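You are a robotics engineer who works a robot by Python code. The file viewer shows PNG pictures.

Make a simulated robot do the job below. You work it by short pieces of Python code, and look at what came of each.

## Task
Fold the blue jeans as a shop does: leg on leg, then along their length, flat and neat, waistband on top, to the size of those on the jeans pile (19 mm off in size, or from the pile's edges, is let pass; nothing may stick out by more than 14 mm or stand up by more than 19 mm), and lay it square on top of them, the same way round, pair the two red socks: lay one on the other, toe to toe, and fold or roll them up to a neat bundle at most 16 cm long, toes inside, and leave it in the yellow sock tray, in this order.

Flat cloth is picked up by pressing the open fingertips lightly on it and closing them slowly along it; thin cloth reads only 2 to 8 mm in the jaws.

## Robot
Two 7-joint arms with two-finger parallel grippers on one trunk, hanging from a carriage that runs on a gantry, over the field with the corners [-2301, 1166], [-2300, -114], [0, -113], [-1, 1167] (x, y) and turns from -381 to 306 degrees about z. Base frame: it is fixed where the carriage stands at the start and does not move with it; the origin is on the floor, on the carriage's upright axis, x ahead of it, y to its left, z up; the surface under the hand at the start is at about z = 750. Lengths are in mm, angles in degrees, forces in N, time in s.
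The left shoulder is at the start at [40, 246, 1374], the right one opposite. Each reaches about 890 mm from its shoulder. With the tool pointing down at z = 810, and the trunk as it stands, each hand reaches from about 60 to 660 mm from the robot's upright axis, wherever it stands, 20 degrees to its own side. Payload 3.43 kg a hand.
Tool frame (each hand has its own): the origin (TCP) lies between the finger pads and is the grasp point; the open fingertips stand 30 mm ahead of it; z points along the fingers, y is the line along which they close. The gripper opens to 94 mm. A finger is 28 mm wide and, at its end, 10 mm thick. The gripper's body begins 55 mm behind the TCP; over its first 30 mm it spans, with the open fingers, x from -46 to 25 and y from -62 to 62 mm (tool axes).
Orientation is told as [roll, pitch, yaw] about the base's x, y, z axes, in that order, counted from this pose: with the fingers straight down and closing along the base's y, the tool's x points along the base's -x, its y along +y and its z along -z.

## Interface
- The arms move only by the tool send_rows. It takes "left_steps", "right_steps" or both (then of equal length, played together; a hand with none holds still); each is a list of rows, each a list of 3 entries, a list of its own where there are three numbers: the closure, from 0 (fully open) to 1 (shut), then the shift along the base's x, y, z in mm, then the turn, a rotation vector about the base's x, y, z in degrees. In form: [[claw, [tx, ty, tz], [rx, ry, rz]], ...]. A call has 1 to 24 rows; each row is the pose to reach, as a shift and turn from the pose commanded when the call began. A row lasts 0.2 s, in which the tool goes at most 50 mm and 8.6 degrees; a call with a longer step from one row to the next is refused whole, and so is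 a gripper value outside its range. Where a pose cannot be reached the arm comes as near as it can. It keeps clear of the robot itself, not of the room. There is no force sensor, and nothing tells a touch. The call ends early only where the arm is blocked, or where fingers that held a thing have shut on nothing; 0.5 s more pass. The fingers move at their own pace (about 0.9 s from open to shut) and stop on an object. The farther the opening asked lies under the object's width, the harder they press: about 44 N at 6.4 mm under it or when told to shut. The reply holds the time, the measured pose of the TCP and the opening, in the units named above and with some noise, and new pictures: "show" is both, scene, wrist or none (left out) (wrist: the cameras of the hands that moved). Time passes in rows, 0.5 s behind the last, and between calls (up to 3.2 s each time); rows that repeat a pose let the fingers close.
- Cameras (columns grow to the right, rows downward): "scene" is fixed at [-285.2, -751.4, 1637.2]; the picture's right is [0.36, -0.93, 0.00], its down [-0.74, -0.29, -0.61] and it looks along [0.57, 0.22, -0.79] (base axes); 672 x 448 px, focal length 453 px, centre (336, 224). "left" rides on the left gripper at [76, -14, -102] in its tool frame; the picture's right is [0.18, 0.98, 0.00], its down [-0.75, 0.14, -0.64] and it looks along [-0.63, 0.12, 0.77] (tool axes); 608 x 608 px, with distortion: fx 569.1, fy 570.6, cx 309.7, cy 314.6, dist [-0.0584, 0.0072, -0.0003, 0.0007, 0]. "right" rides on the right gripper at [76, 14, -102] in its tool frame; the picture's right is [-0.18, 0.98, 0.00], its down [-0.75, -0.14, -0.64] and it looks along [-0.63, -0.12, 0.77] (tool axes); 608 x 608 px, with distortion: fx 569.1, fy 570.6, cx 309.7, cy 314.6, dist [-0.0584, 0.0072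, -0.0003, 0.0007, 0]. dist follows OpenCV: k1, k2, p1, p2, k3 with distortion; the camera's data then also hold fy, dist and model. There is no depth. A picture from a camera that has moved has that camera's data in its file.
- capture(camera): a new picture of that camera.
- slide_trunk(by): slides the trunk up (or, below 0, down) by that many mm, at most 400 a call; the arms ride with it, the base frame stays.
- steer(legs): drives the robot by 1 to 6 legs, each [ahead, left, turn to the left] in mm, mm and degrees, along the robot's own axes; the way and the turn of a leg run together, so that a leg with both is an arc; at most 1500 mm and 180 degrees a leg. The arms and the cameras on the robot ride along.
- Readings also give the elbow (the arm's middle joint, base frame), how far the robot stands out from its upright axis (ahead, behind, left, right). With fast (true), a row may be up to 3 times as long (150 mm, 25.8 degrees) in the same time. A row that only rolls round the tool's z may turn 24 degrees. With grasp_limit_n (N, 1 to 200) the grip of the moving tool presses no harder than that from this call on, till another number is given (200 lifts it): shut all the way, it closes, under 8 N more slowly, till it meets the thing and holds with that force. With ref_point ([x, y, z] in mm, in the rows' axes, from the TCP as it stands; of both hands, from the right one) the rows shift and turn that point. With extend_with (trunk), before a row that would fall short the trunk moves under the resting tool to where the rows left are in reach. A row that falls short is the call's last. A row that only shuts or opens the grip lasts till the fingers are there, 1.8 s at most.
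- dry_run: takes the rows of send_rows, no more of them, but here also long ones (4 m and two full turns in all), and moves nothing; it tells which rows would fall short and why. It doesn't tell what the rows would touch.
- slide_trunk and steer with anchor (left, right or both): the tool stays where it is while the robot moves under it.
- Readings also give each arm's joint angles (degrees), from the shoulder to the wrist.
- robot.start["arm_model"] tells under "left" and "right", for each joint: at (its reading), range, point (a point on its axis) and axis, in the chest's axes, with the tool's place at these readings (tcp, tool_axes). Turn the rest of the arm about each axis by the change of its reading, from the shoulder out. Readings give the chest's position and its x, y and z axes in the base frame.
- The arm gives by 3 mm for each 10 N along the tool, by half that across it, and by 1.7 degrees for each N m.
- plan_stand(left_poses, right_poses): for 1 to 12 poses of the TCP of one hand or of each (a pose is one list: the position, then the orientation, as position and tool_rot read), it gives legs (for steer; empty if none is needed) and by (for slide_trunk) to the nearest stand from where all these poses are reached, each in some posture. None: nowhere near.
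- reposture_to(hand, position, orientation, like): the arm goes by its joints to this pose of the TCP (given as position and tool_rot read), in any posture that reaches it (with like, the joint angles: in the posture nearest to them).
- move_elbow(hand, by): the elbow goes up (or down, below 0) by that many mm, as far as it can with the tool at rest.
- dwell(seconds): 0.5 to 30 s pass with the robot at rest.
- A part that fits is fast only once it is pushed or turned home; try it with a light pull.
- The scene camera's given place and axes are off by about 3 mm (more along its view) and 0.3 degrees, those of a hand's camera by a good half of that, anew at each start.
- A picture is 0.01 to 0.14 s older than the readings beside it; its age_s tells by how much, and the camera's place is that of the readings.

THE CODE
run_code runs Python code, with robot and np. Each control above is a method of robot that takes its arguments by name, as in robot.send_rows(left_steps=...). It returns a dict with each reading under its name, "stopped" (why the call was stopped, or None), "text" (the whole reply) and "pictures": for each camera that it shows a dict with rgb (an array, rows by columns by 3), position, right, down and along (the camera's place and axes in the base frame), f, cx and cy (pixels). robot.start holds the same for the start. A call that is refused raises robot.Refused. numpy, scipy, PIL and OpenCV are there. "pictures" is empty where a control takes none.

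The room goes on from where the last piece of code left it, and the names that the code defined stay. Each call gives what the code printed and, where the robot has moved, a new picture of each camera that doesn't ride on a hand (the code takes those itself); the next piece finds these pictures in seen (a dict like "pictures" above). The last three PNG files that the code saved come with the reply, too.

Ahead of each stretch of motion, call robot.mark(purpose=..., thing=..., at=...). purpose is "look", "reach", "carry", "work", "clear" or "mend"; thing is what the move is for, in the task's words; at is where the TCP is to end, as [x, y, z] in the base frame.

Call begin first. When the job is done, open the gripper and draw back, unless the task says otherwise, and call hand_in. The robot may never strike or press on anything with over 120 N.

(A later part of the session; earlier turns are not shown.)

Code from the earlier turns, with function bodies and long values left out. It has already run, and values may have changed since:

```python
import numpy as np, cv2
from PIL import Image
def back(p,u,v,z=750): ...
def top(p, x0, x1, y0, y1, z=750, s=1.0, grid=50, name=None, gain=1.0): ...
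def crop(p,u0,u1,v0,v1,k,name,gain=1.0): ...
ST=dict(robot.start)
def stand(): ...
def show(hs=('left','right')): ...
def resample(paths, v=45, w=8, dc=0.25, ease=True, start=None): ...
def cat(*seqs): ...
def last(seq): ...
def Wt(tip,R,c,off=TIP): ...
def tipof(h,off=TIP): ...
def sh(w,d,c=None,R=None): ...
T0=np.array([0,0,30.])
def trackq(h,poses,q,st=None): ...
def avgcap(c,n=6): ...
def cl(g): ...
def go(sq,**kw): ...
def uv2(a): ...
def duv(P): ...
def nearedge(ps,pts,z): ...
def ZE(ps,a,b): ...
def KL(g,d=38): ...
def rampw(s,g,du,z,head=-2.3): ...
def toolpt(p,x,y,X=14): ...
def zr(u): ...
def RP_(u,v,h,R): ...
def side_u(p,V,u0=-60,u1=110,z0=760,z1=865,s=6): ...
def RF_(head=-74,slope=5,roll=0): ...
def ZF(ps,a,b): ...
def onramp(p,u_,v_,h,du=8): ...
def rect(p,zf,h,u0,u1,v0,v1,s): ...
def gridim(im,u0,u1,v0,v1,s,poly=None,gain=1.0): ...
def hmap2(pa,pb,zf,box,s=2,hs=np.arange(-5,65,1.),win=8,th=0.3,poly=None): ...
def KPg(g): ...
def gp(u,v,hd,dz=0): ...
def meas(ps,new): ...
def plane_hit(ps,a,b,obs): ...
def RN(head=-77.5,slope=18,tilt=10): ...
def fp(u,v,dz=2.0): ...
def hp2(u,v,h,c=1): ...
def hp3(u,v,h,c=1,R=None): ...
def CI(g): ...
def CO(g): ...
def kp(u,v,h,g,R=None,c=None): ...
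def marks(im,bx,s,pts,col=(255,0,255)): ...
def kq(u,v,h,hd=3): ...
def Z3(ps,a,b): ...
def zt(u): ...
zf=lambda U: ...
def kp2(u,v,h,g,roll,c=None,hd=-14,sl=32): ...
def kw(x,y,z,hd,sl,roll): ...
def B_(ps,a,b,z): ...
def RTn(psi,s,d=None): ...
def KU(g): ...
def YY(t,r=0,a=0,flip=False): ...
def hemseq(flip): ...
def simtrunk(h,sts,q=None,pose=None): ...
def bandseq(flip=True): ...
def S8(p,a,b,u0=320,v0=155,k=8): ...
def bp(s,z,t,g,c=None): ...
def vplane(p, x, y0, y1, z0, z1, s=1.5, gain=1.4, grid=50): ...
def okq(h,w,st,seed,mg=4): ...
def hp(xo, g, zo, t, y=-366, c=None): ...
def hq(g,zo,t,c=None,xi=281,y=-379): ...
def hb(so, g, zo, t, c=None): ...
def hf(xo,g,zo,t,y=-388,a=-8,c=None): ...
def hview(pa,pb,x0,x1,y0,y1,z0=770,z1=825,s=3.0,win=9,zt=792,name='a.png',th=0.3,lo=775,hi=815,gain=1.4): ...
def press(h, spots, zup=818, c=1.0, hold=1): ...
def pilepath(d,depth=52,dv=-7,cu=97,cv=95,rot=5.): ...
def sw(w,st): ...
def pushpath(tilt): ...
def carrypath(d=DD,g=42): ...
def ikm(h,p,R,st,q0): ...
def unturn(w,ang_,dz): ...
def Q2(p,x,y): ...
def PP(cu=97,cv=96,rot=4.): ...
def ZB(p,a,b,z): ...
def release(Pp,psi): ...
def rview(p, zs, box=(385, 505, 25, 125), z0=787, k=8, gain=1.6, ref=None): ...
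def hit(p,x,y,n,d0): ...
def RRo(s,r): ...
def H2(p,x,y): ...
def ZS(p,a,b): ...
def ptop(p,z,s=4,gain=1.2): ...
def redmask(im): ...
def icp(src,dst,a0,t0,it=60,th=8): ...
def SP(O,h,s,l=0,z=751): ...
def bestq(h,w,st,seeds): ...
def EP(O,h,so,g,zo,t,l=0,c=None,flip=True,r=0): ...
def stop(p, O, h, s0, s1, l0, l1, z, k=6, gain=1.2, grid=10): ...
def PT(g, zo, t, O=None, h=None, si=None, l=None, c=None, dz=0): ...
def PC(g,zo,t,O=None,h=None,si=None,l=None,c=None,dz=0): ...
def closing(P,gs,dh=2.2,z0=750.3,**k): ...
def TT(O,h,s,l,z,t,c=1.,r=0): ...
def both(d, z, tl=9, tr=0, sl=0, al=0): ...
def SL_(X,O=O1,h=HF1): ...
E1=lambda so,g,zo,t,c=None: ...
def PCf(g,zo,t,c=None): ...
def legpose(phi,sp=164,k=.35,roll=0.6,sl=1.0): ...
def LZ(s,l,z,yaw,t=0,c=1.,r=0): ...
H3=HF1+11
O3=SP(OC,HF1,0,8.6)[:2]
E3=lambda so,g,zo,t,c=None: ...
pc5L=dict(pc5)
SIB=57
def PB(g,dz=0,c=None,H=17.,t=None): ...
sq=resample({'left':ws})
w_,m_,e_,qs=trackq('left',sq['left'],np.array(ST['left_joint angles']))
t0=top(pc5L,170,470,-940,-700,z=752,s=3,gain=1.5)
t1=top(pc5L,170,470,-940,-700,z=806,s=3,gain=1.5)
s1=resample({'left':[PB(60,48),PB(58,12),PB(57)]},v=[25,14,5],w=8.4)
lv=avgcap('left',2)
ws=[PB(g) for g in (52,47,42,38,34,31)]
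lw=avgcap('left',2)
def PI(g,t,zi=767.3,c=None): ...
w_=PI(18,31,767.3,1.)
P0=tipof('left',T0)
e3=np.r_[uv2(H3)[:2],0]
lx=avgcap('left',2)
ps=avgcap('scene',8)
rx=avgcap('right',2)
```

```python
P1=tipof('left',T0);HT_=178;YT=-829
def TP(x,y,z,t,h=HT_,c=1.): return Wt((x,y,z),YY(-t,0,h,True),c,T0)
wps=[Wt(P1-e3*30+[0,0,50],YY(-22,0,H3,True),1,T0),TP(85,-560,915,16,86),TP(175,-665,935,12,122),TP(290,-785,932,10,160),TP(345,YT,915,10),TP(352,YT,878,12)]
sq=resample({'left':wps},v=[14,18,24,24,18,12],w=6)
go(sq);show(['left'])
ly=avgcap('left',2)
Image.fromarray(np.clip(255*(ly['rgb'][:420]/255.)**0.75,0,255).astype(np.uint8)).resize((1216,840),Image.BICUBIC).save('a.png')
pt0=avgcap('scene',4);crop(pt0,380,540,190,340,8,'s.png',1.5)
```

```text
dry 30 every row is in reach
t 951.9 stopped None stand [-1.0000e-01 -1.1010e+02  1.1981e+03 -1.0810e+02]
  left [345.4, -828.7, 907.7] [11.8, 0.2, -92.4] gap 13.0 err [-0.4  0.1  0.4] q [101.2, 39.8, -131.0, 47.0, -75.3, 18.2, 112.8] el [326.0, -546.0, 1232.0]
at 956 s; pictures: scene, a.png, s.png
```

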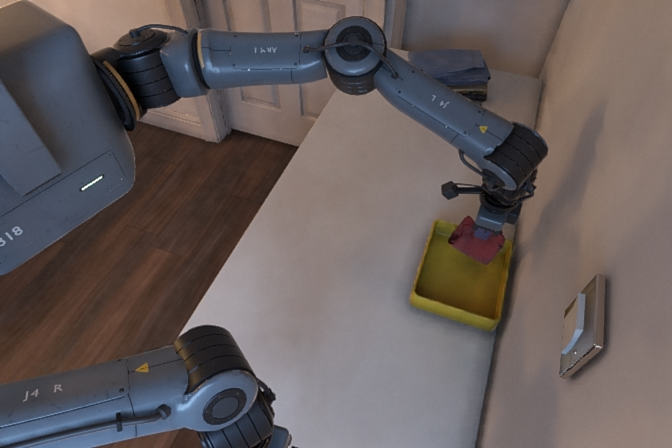

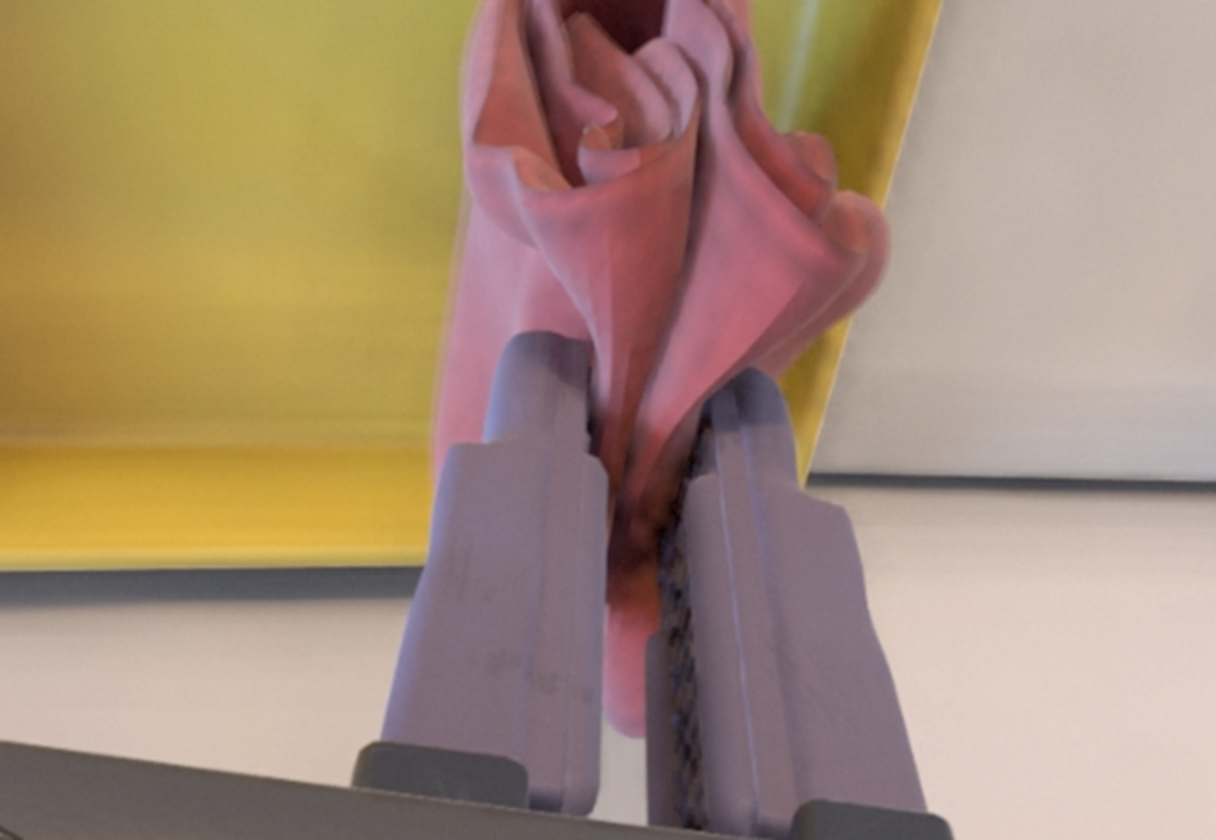

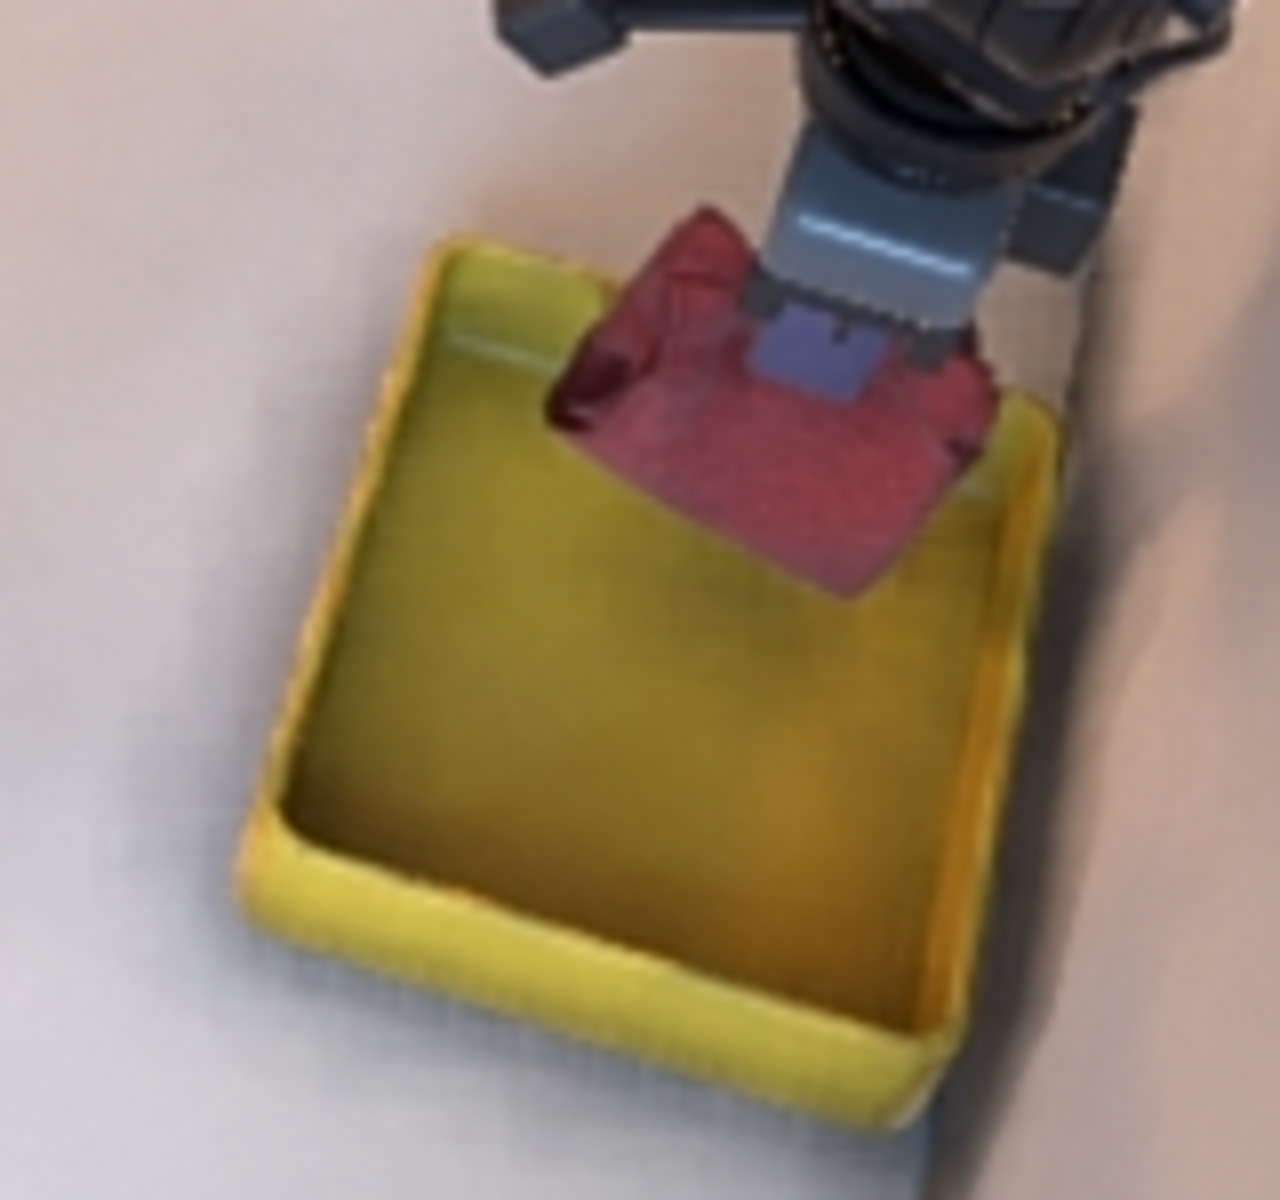

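```python
for z in (760,770,780): print(back(pt0,380+850/8-.5,190+597/8-.5,z).round()+[10,3,0])
wps=[TP(359,YT,866,14),TP(350,YT,852,17),TP(322,YT,826,21),TP(296,YT,795,25),TP(281,YT,772,26)]
sq=resample({'left':wps},v=[8,9,12,12,9],w=4)
go(sq);show(['left'])
lz=avgcap('left',2)
Image.fromarray(np.clip(255*(lz['rgb'][:420]/255.)**0.75,0,255).astype(np.uint8)).resize((1216,840),Image.BICUBIC).save('a.png')
pt1=avgcap('scene',4);crop(pt1,380,540,190,340,8,'s.png',1.5)
```

```text
[ 367. -868.  760.]
[ 359. -867.  770.]
[ 352. -865.  780.]
dry 15 every row is in reach
t 962.0 stopped None stand [-1.0000e-01 -1.1010e+02  1.1983e+03 -1.0800e+02]
  left [267.6, -829.2, 800.2] [26.4, 0.1, -92.3] gap 13.3 err [-0.3 -0.7  1.2] q [84.0, 18.3, -138.4, 29.7, -72.2, 17.2, 123.8] el [204.0, -559.0, 1141.0]
at 966 s; pictures: scene, a.png, s.png
```

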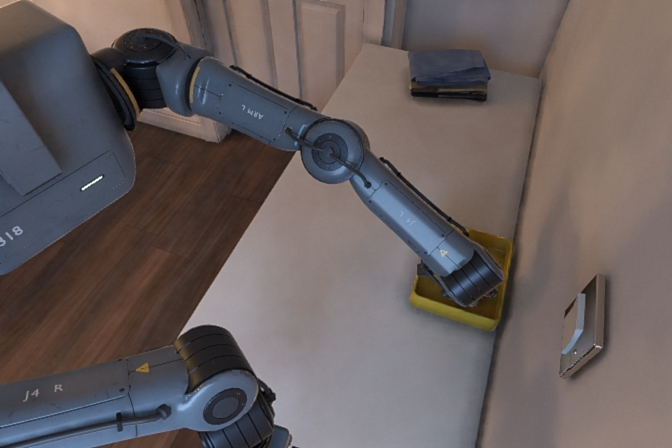

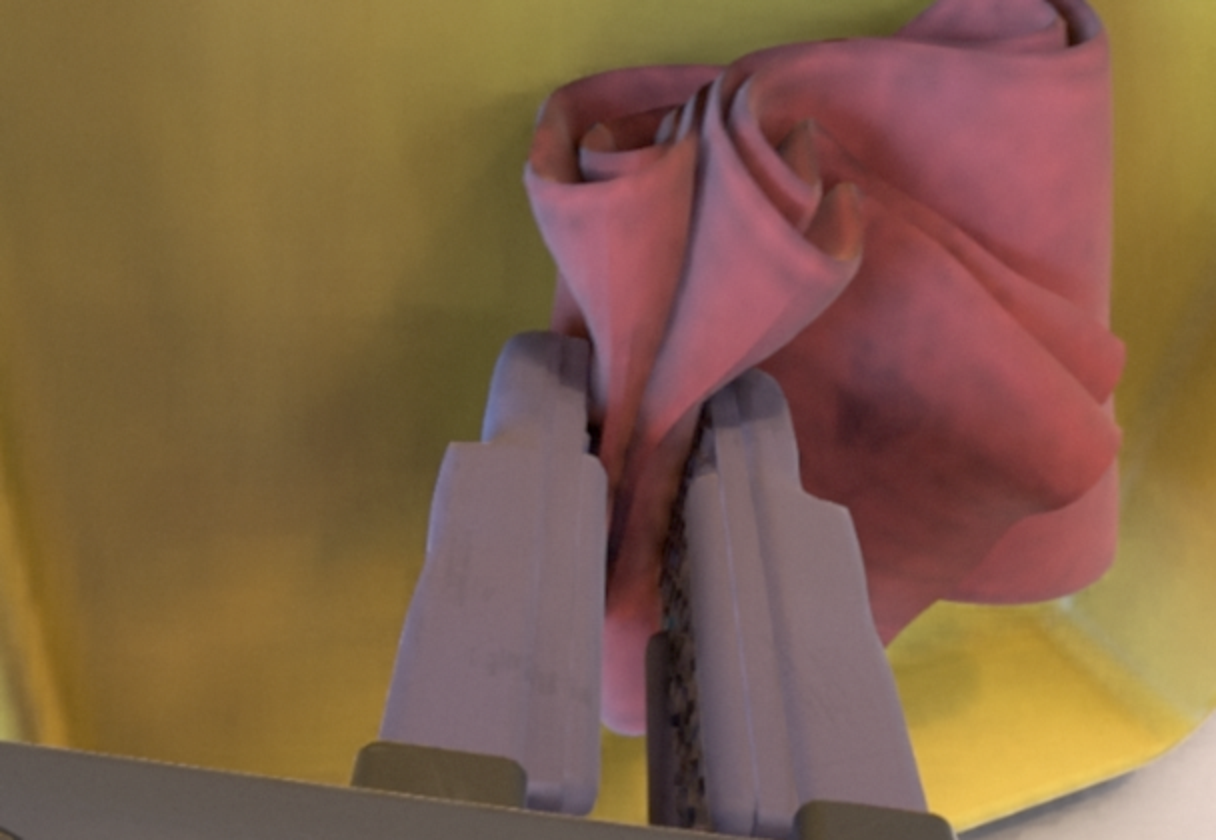

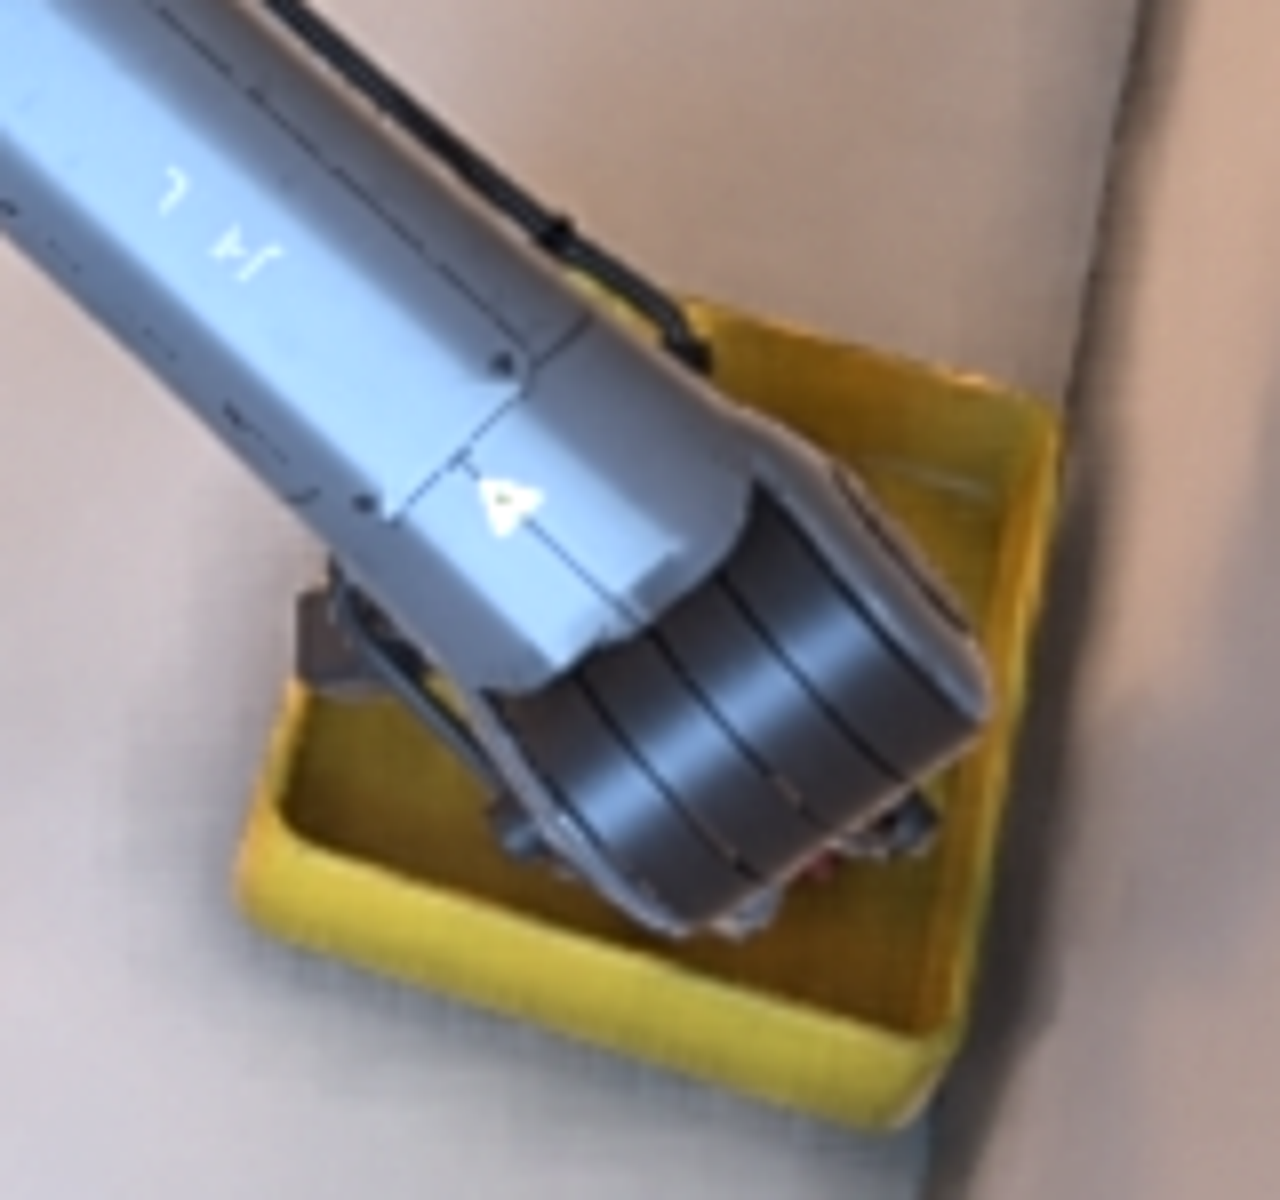

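```python
def TI(xi,zi,g,t):
    a=np.radians(t);return Wt((xi-g/2*np.cos(a),YT,zi-g/2*np.sin(a)),YY(-t,0,HT_,True),cl(g),T0)
robot.mark(purpose='clear',thing='sock bundle',at=[275,-820,905])
s1={'left':[TI(287,775.5,20,23),TI(287,776,28,18),TI(287,777,36,13),TI(286,779,42,9)]}
s2=resample({'left':[TI(284,800,44,6),TI(300,860,70,3)]},v=[9,20],dc=0.1,start=last(s1))
go(cat(s1,s2),grasp_limit_n=200);show(['left'])
m1=avgcap('left',4)
Image.fromarray(np.clip(255*(m1['rgb'][:420]/255.)**0.75,0,255).astype(np.uint8)).resize((1216,840),Image.BICUBIC).save('a.png')
pt2=avgcap('scene',6);crop(pt2,380,540,190,340,8,'s.png',1.5)
```

```text
dry 11 every row is in reach
t 970.1 stopped None stand [-1.0000e-01 -1.1000e+02  1.1982e+03 -1.0810e+02]
  left [263.6, -828.5, 888.5] [2.9, 0.0, -92.1] gap 70.1 err [0.1 0.4 0.4] q [97.7, 38.0, -122.8, 49.1, -73.5, 20.2, 118.5] el [313.0, -552.0, 1219.0]
at 970 s; pictures: scene, a.png, s.png
```

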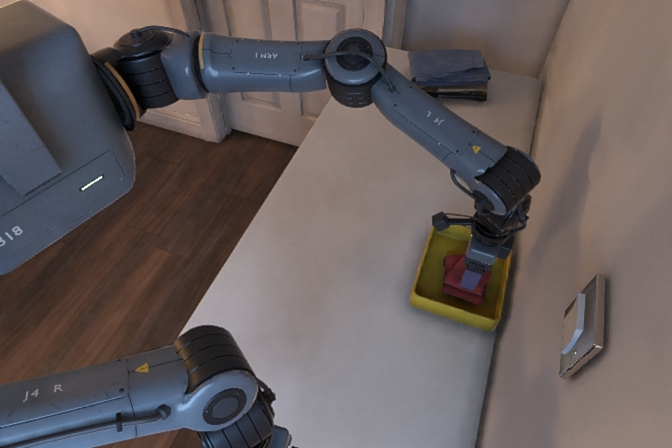

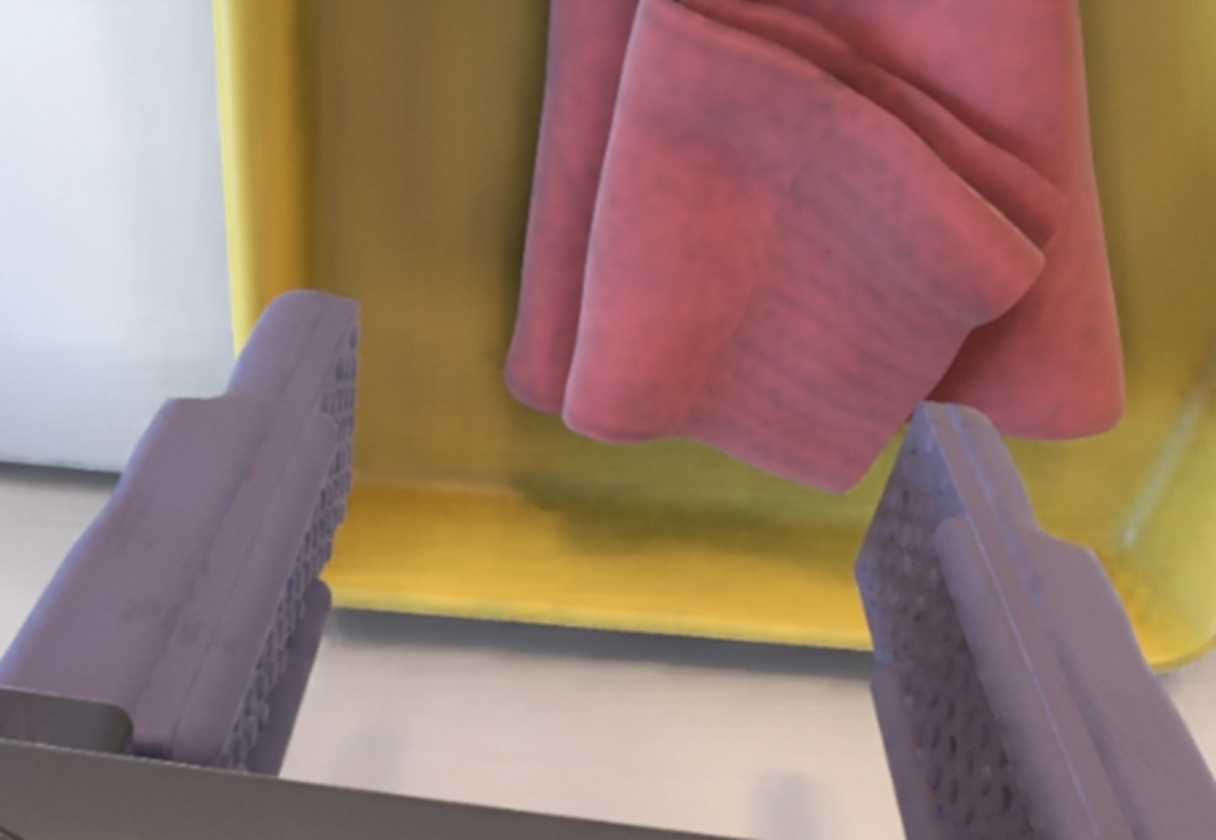

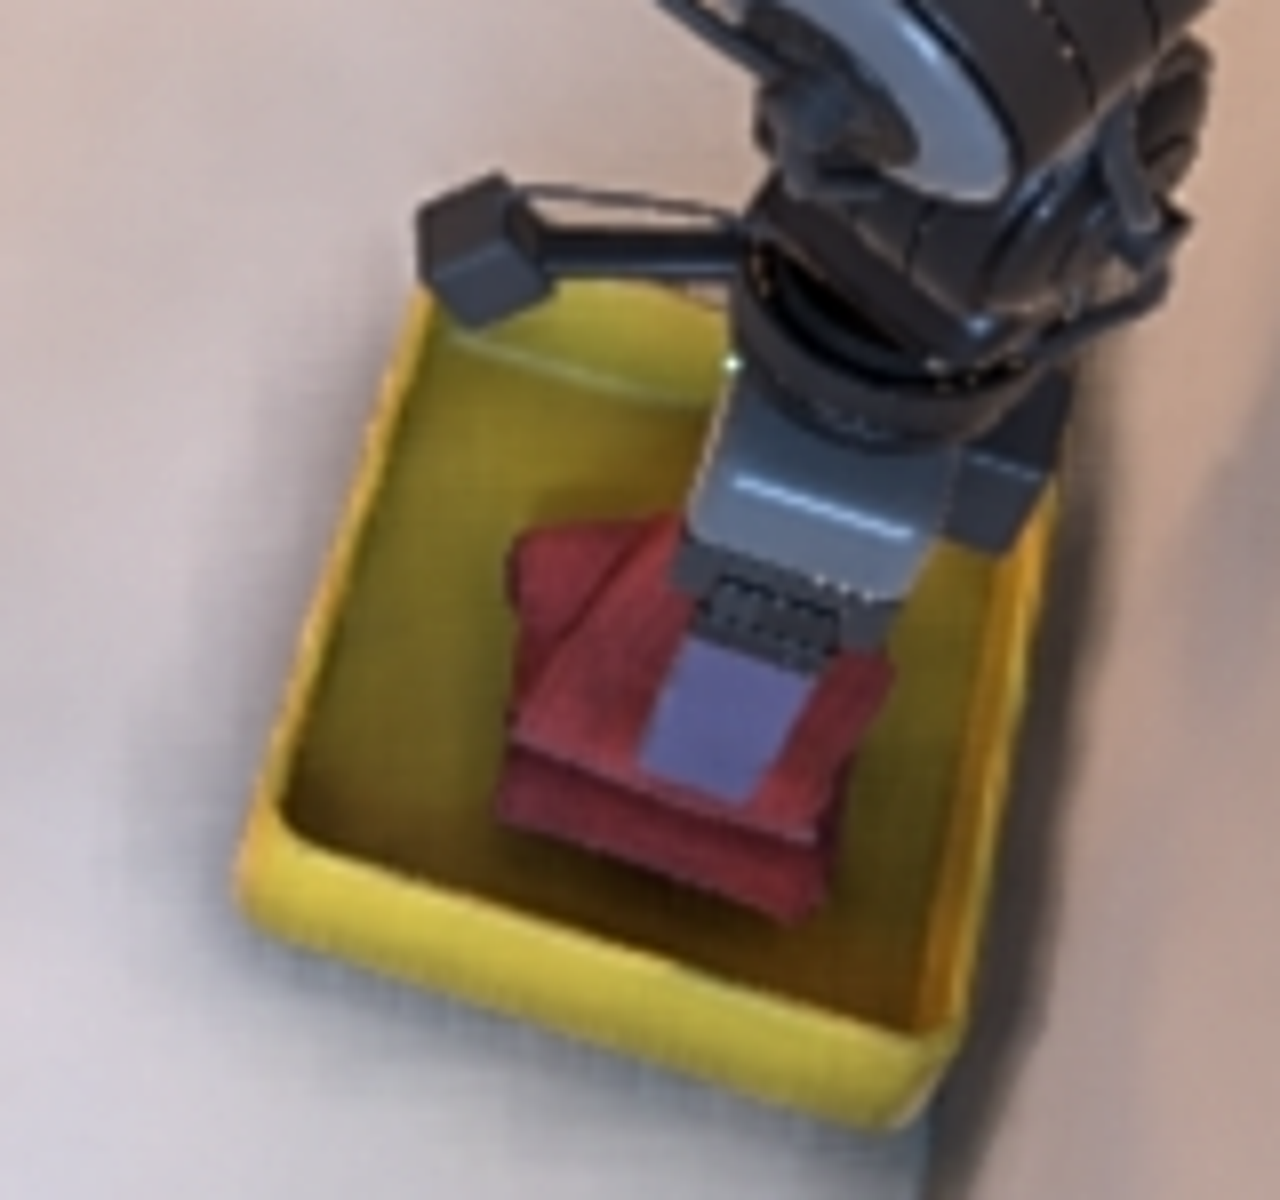

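```python
robot.mark(purpose='clear',thing='sock bundle',at=[305,-715,930])
go(resample({'left':[Wt((305,-715,900),YY(0,0,HT_,True),0,T0)]},v=30));show(['left'])
m2=avgcap('left',4)
Image.fromarray(np.clip(255*(m2['rgb'][:420]/255.)**0.75,0,255).astype(np.uint8)).resize((1216,840),Image.BICUBIC).save('a.png')
pt3=avgcap('scene',12);crop(pt3,400,520,215,335,10,'s.png',1.6);pt3L=dict(pt3);pt3L['position']=pt3['position']+[10,3,0]
Image.fromarray(np.hstack([top(p,220,420,-910,-730,z=768,s=4.5,grid=20,gain=1.4) for p in (pt3L,m2)])).save('t.png')
```

```text
dry 6 every row is in reach
t 971.8 stopped None stand [-1.0000e-01 -1.1000e+02  1.1978e+03 -1.0810e+02]
  left [304.1, -715.2, 930.6] [0.1, -0.1, -92.1] gap 92.1 err [-0.9 -0.2  0.6] q [110.3, 64.5, -118.8, 89.2, -79.8, 8.6, 129.2] el [450.0, -473.0, 1243.0]
at 972 s; pictures: scene, a.png, s.png, t.png
```

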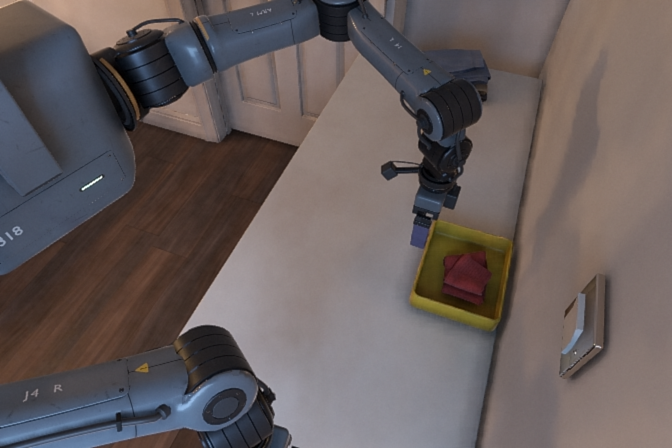

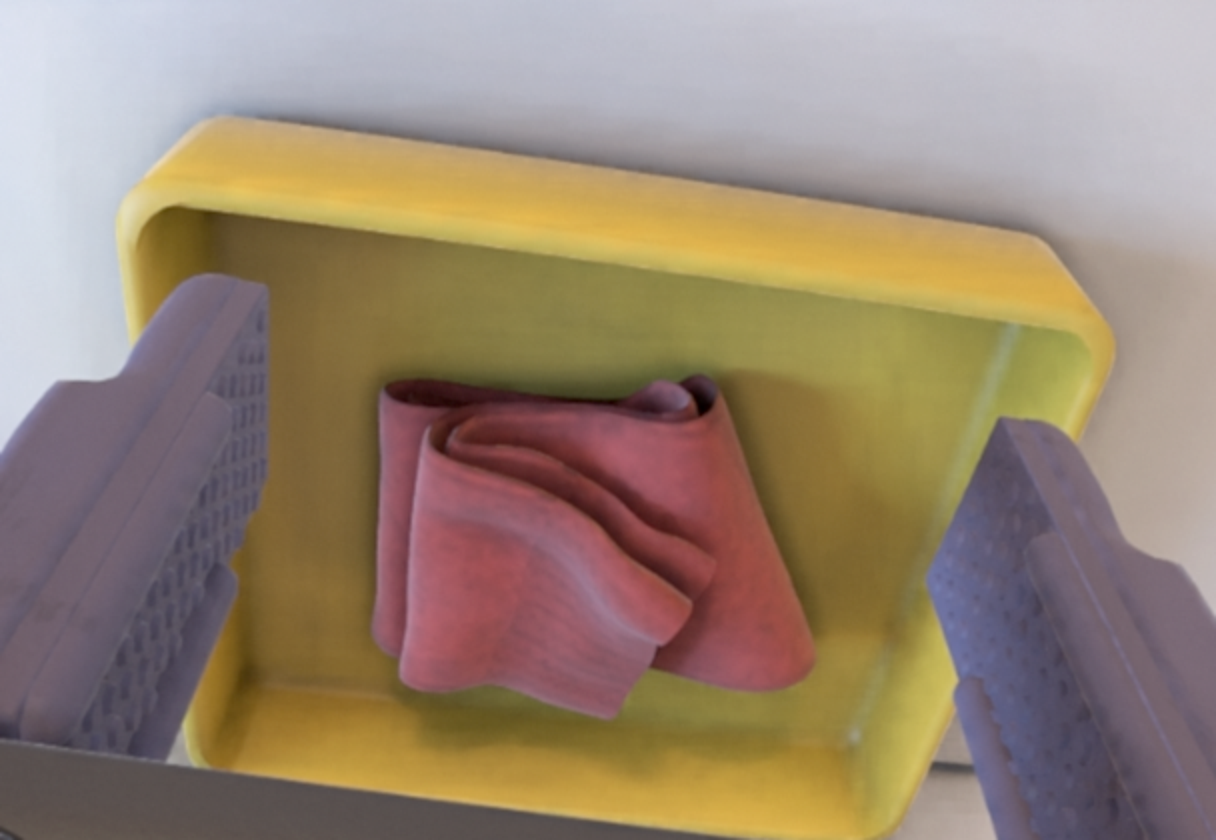

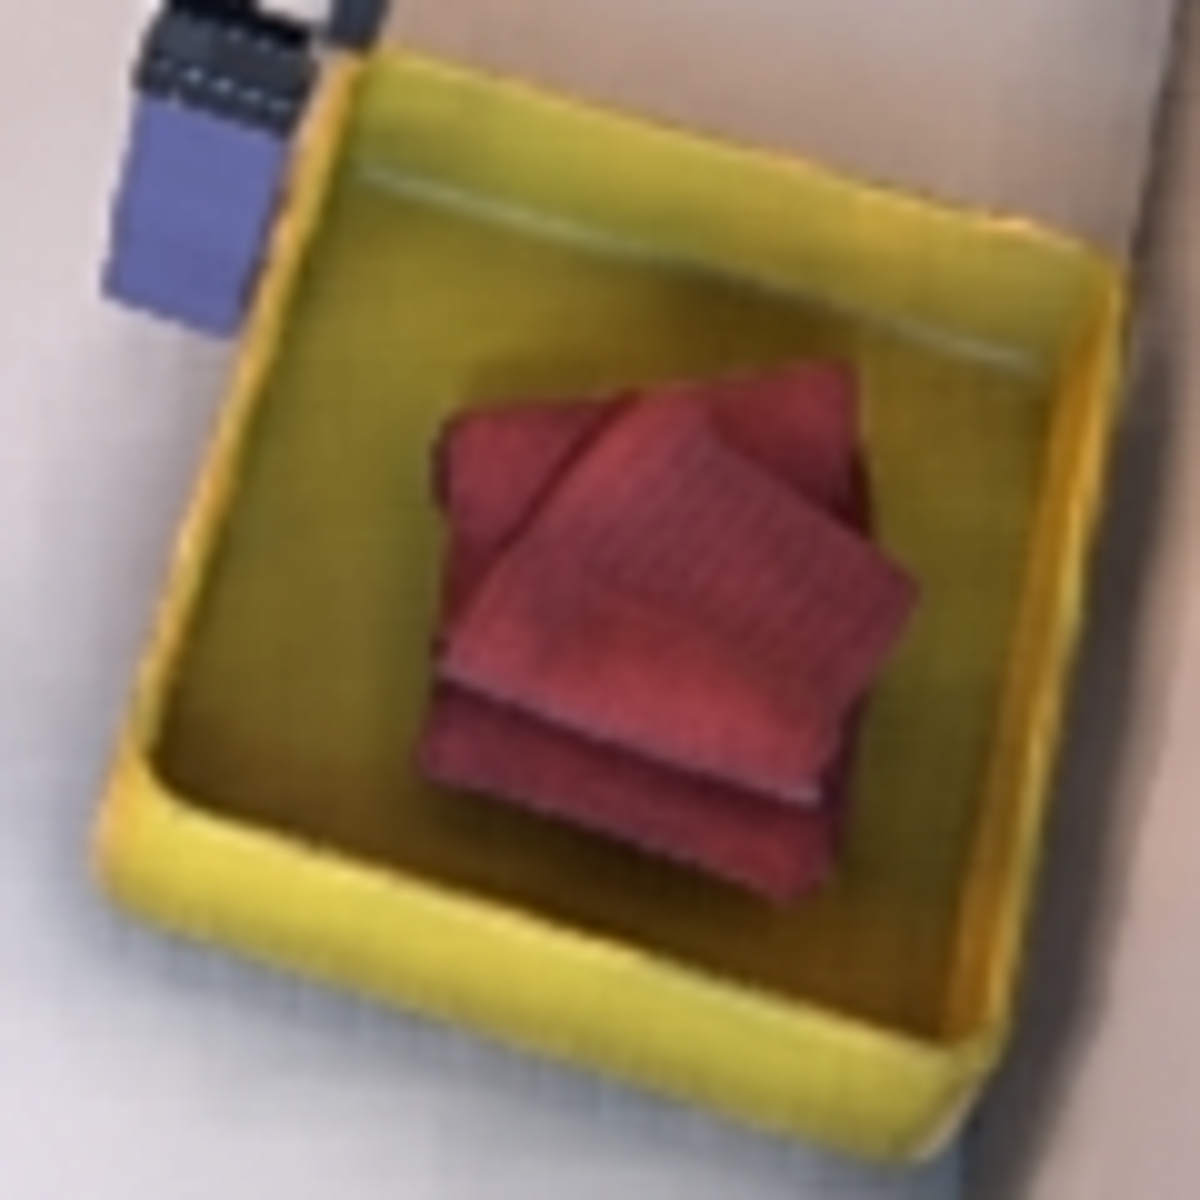

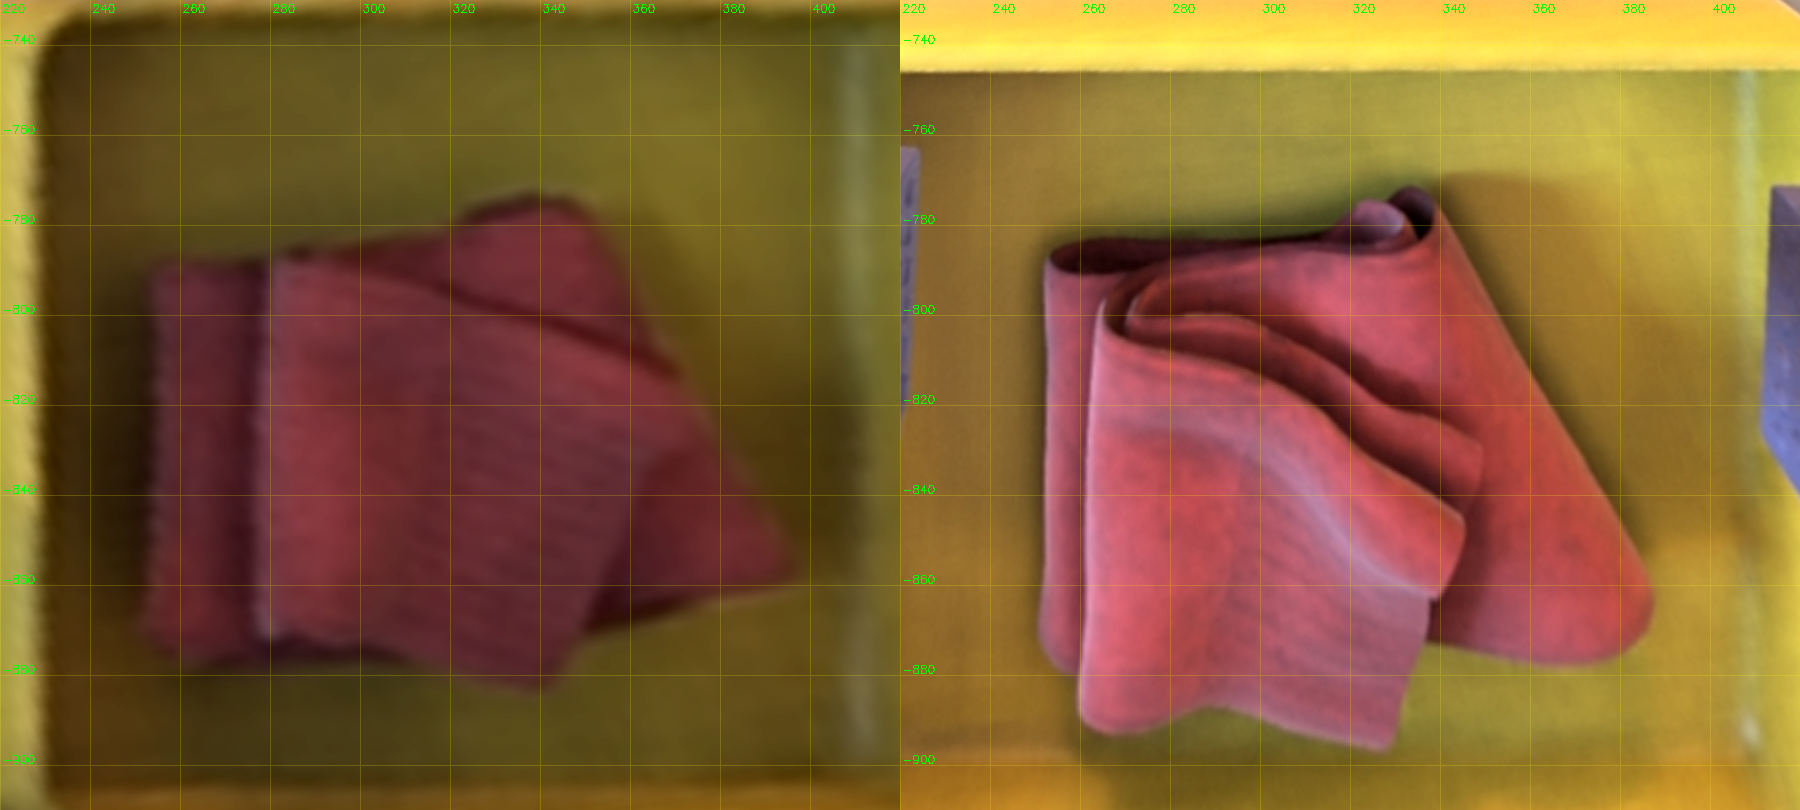

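```python
r=robot.capture(camera='scene')
from PIL import Image
im=r['pictures']['scene']['rgb']
Image.fromarray(im).resize((1344,896),Image.LANCZOS).save('final_scene.png')
print(r['text'][:1500])
r=robot.capture(camera='left')
Image.fromarray(r['pictures']['left']['rgb']).save('final_left.png')
```

```text
taken
at 972 s; pictures: final_scene.png, final_left.png
```

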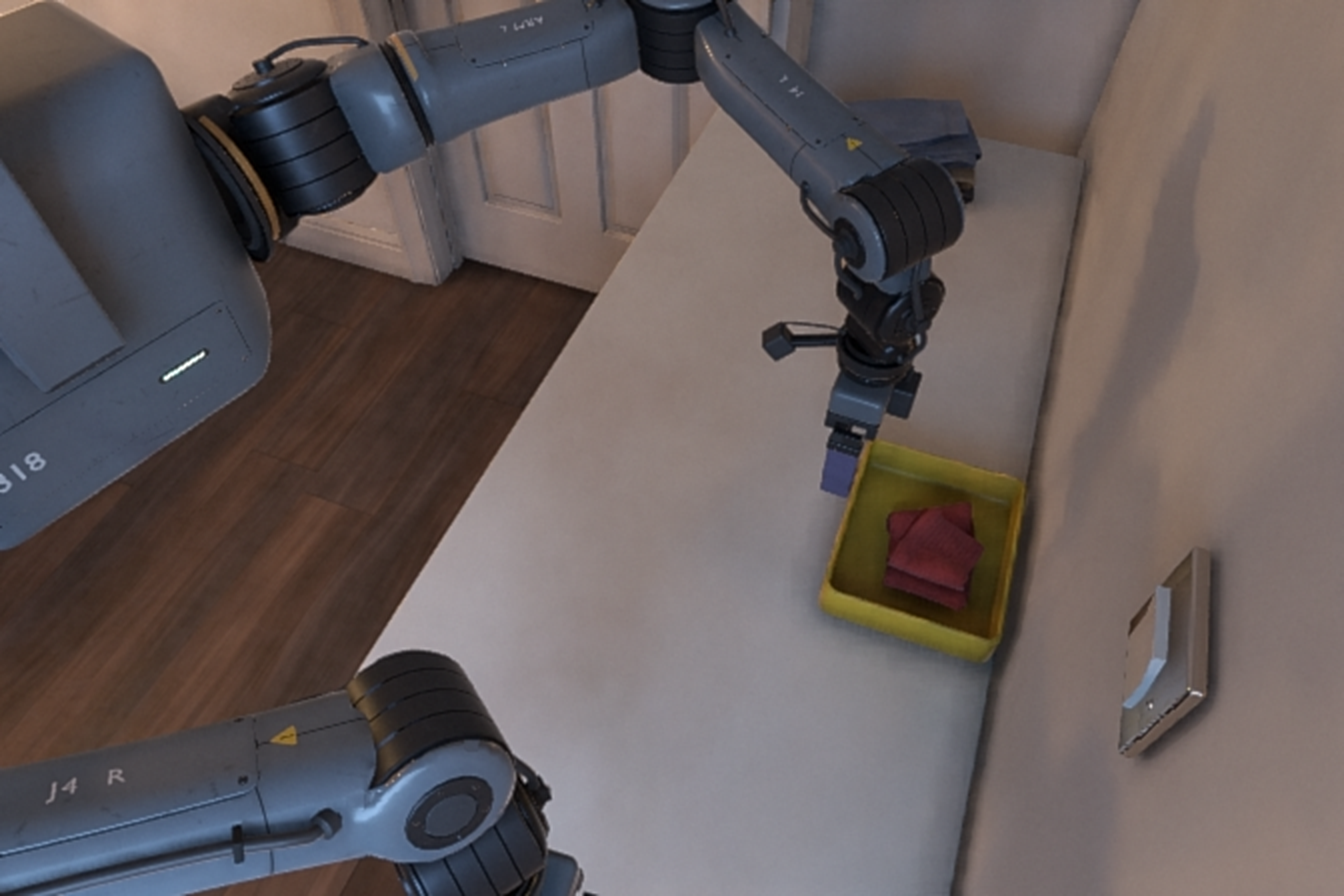

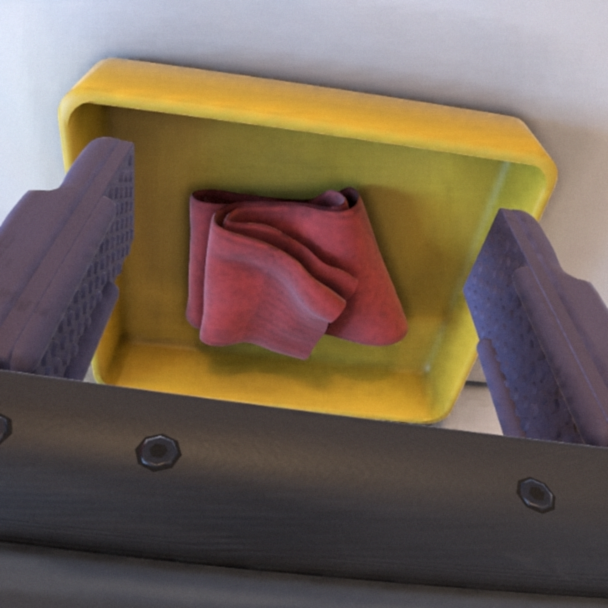

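```python
robot.mark(purpose='clear',thing='red socks',at=[300,-580,960])
r=robot.send_rows(left_steps=[[0,[-4*s,135*s,29*s],[0,0,0]] for s in (0.1,0.3,0.55,0.8,0.95,1.0)],show='scene')
print(r['text'][:1200]); print(r['stopped'])
im=r['pictures']['scene']['rgb']
Image.fromarray(im).resize((1344,896),Image.LANCZOS).save('final_scene.png')
```

```text
clock: 973.6
left_position: [300.4, -580.7, 958.6]
left_tool_rot: [0.1, 0.0, -92.1]
left_finger_gap: 92.1
left_joint angles: [146.2, 78.4, -147.1, 122.6, -83.7, 7.2, 145.4]
left_elbow: [513.0, -392.0, 1254.0]
right_position: [-200.7, -600.0, 929.7]
right_tool_rot: [0.1, 0.2, 4.8]
right_finger_gap: 91.8
right_joint angles: [105.5, 8.6, -114.6, 81.9, -70.2, 18.2, 50.3]
right_elbow: [-370.0, -379.0, 1276.0]
left joints allow a turn about the tool's z of: [0.0, -20.0]
trunk travel left (down, up): [-432.0, 349.0]
robot x, y, heading: [4.6, -113.4, -108.4]
stands out: [590.0, 90.0, 650.0, 340.0]
chest position: [0.0, -110.1, 1197.8]
chest axes: [[-0.3099, -0.9508, 0.0], [0.9508, -0.3099, 0.0001], [0.0, 0.0, 1.0]]
None
at 974 s; pictures: scene, final_scene.png
```

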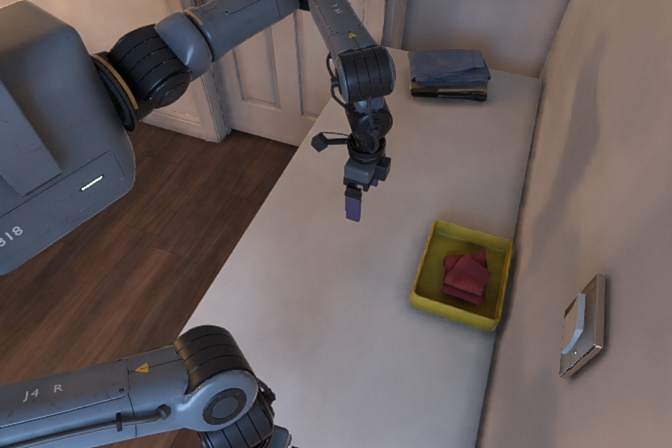

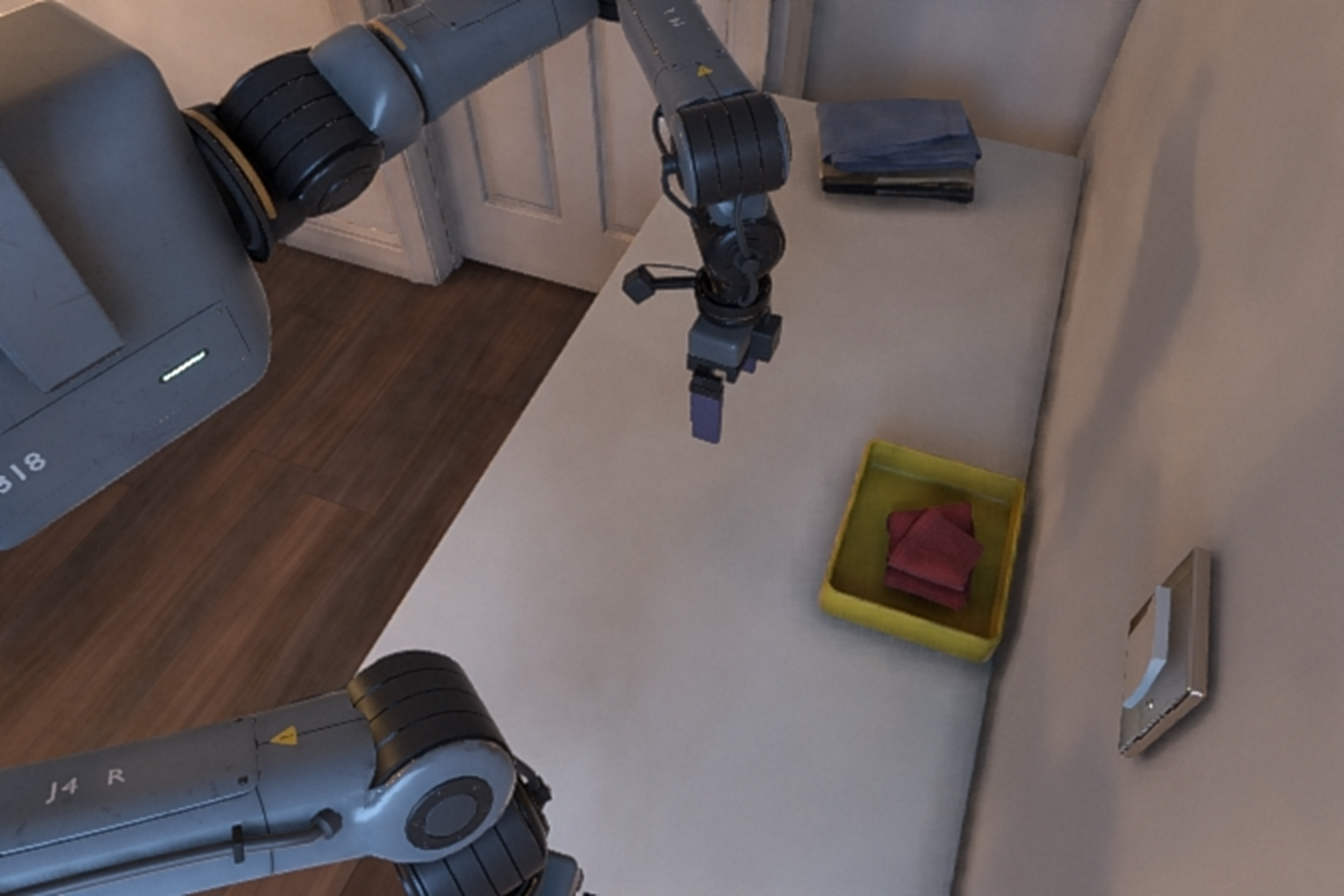

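Request:
hand_in()

```text
Handed in.
```

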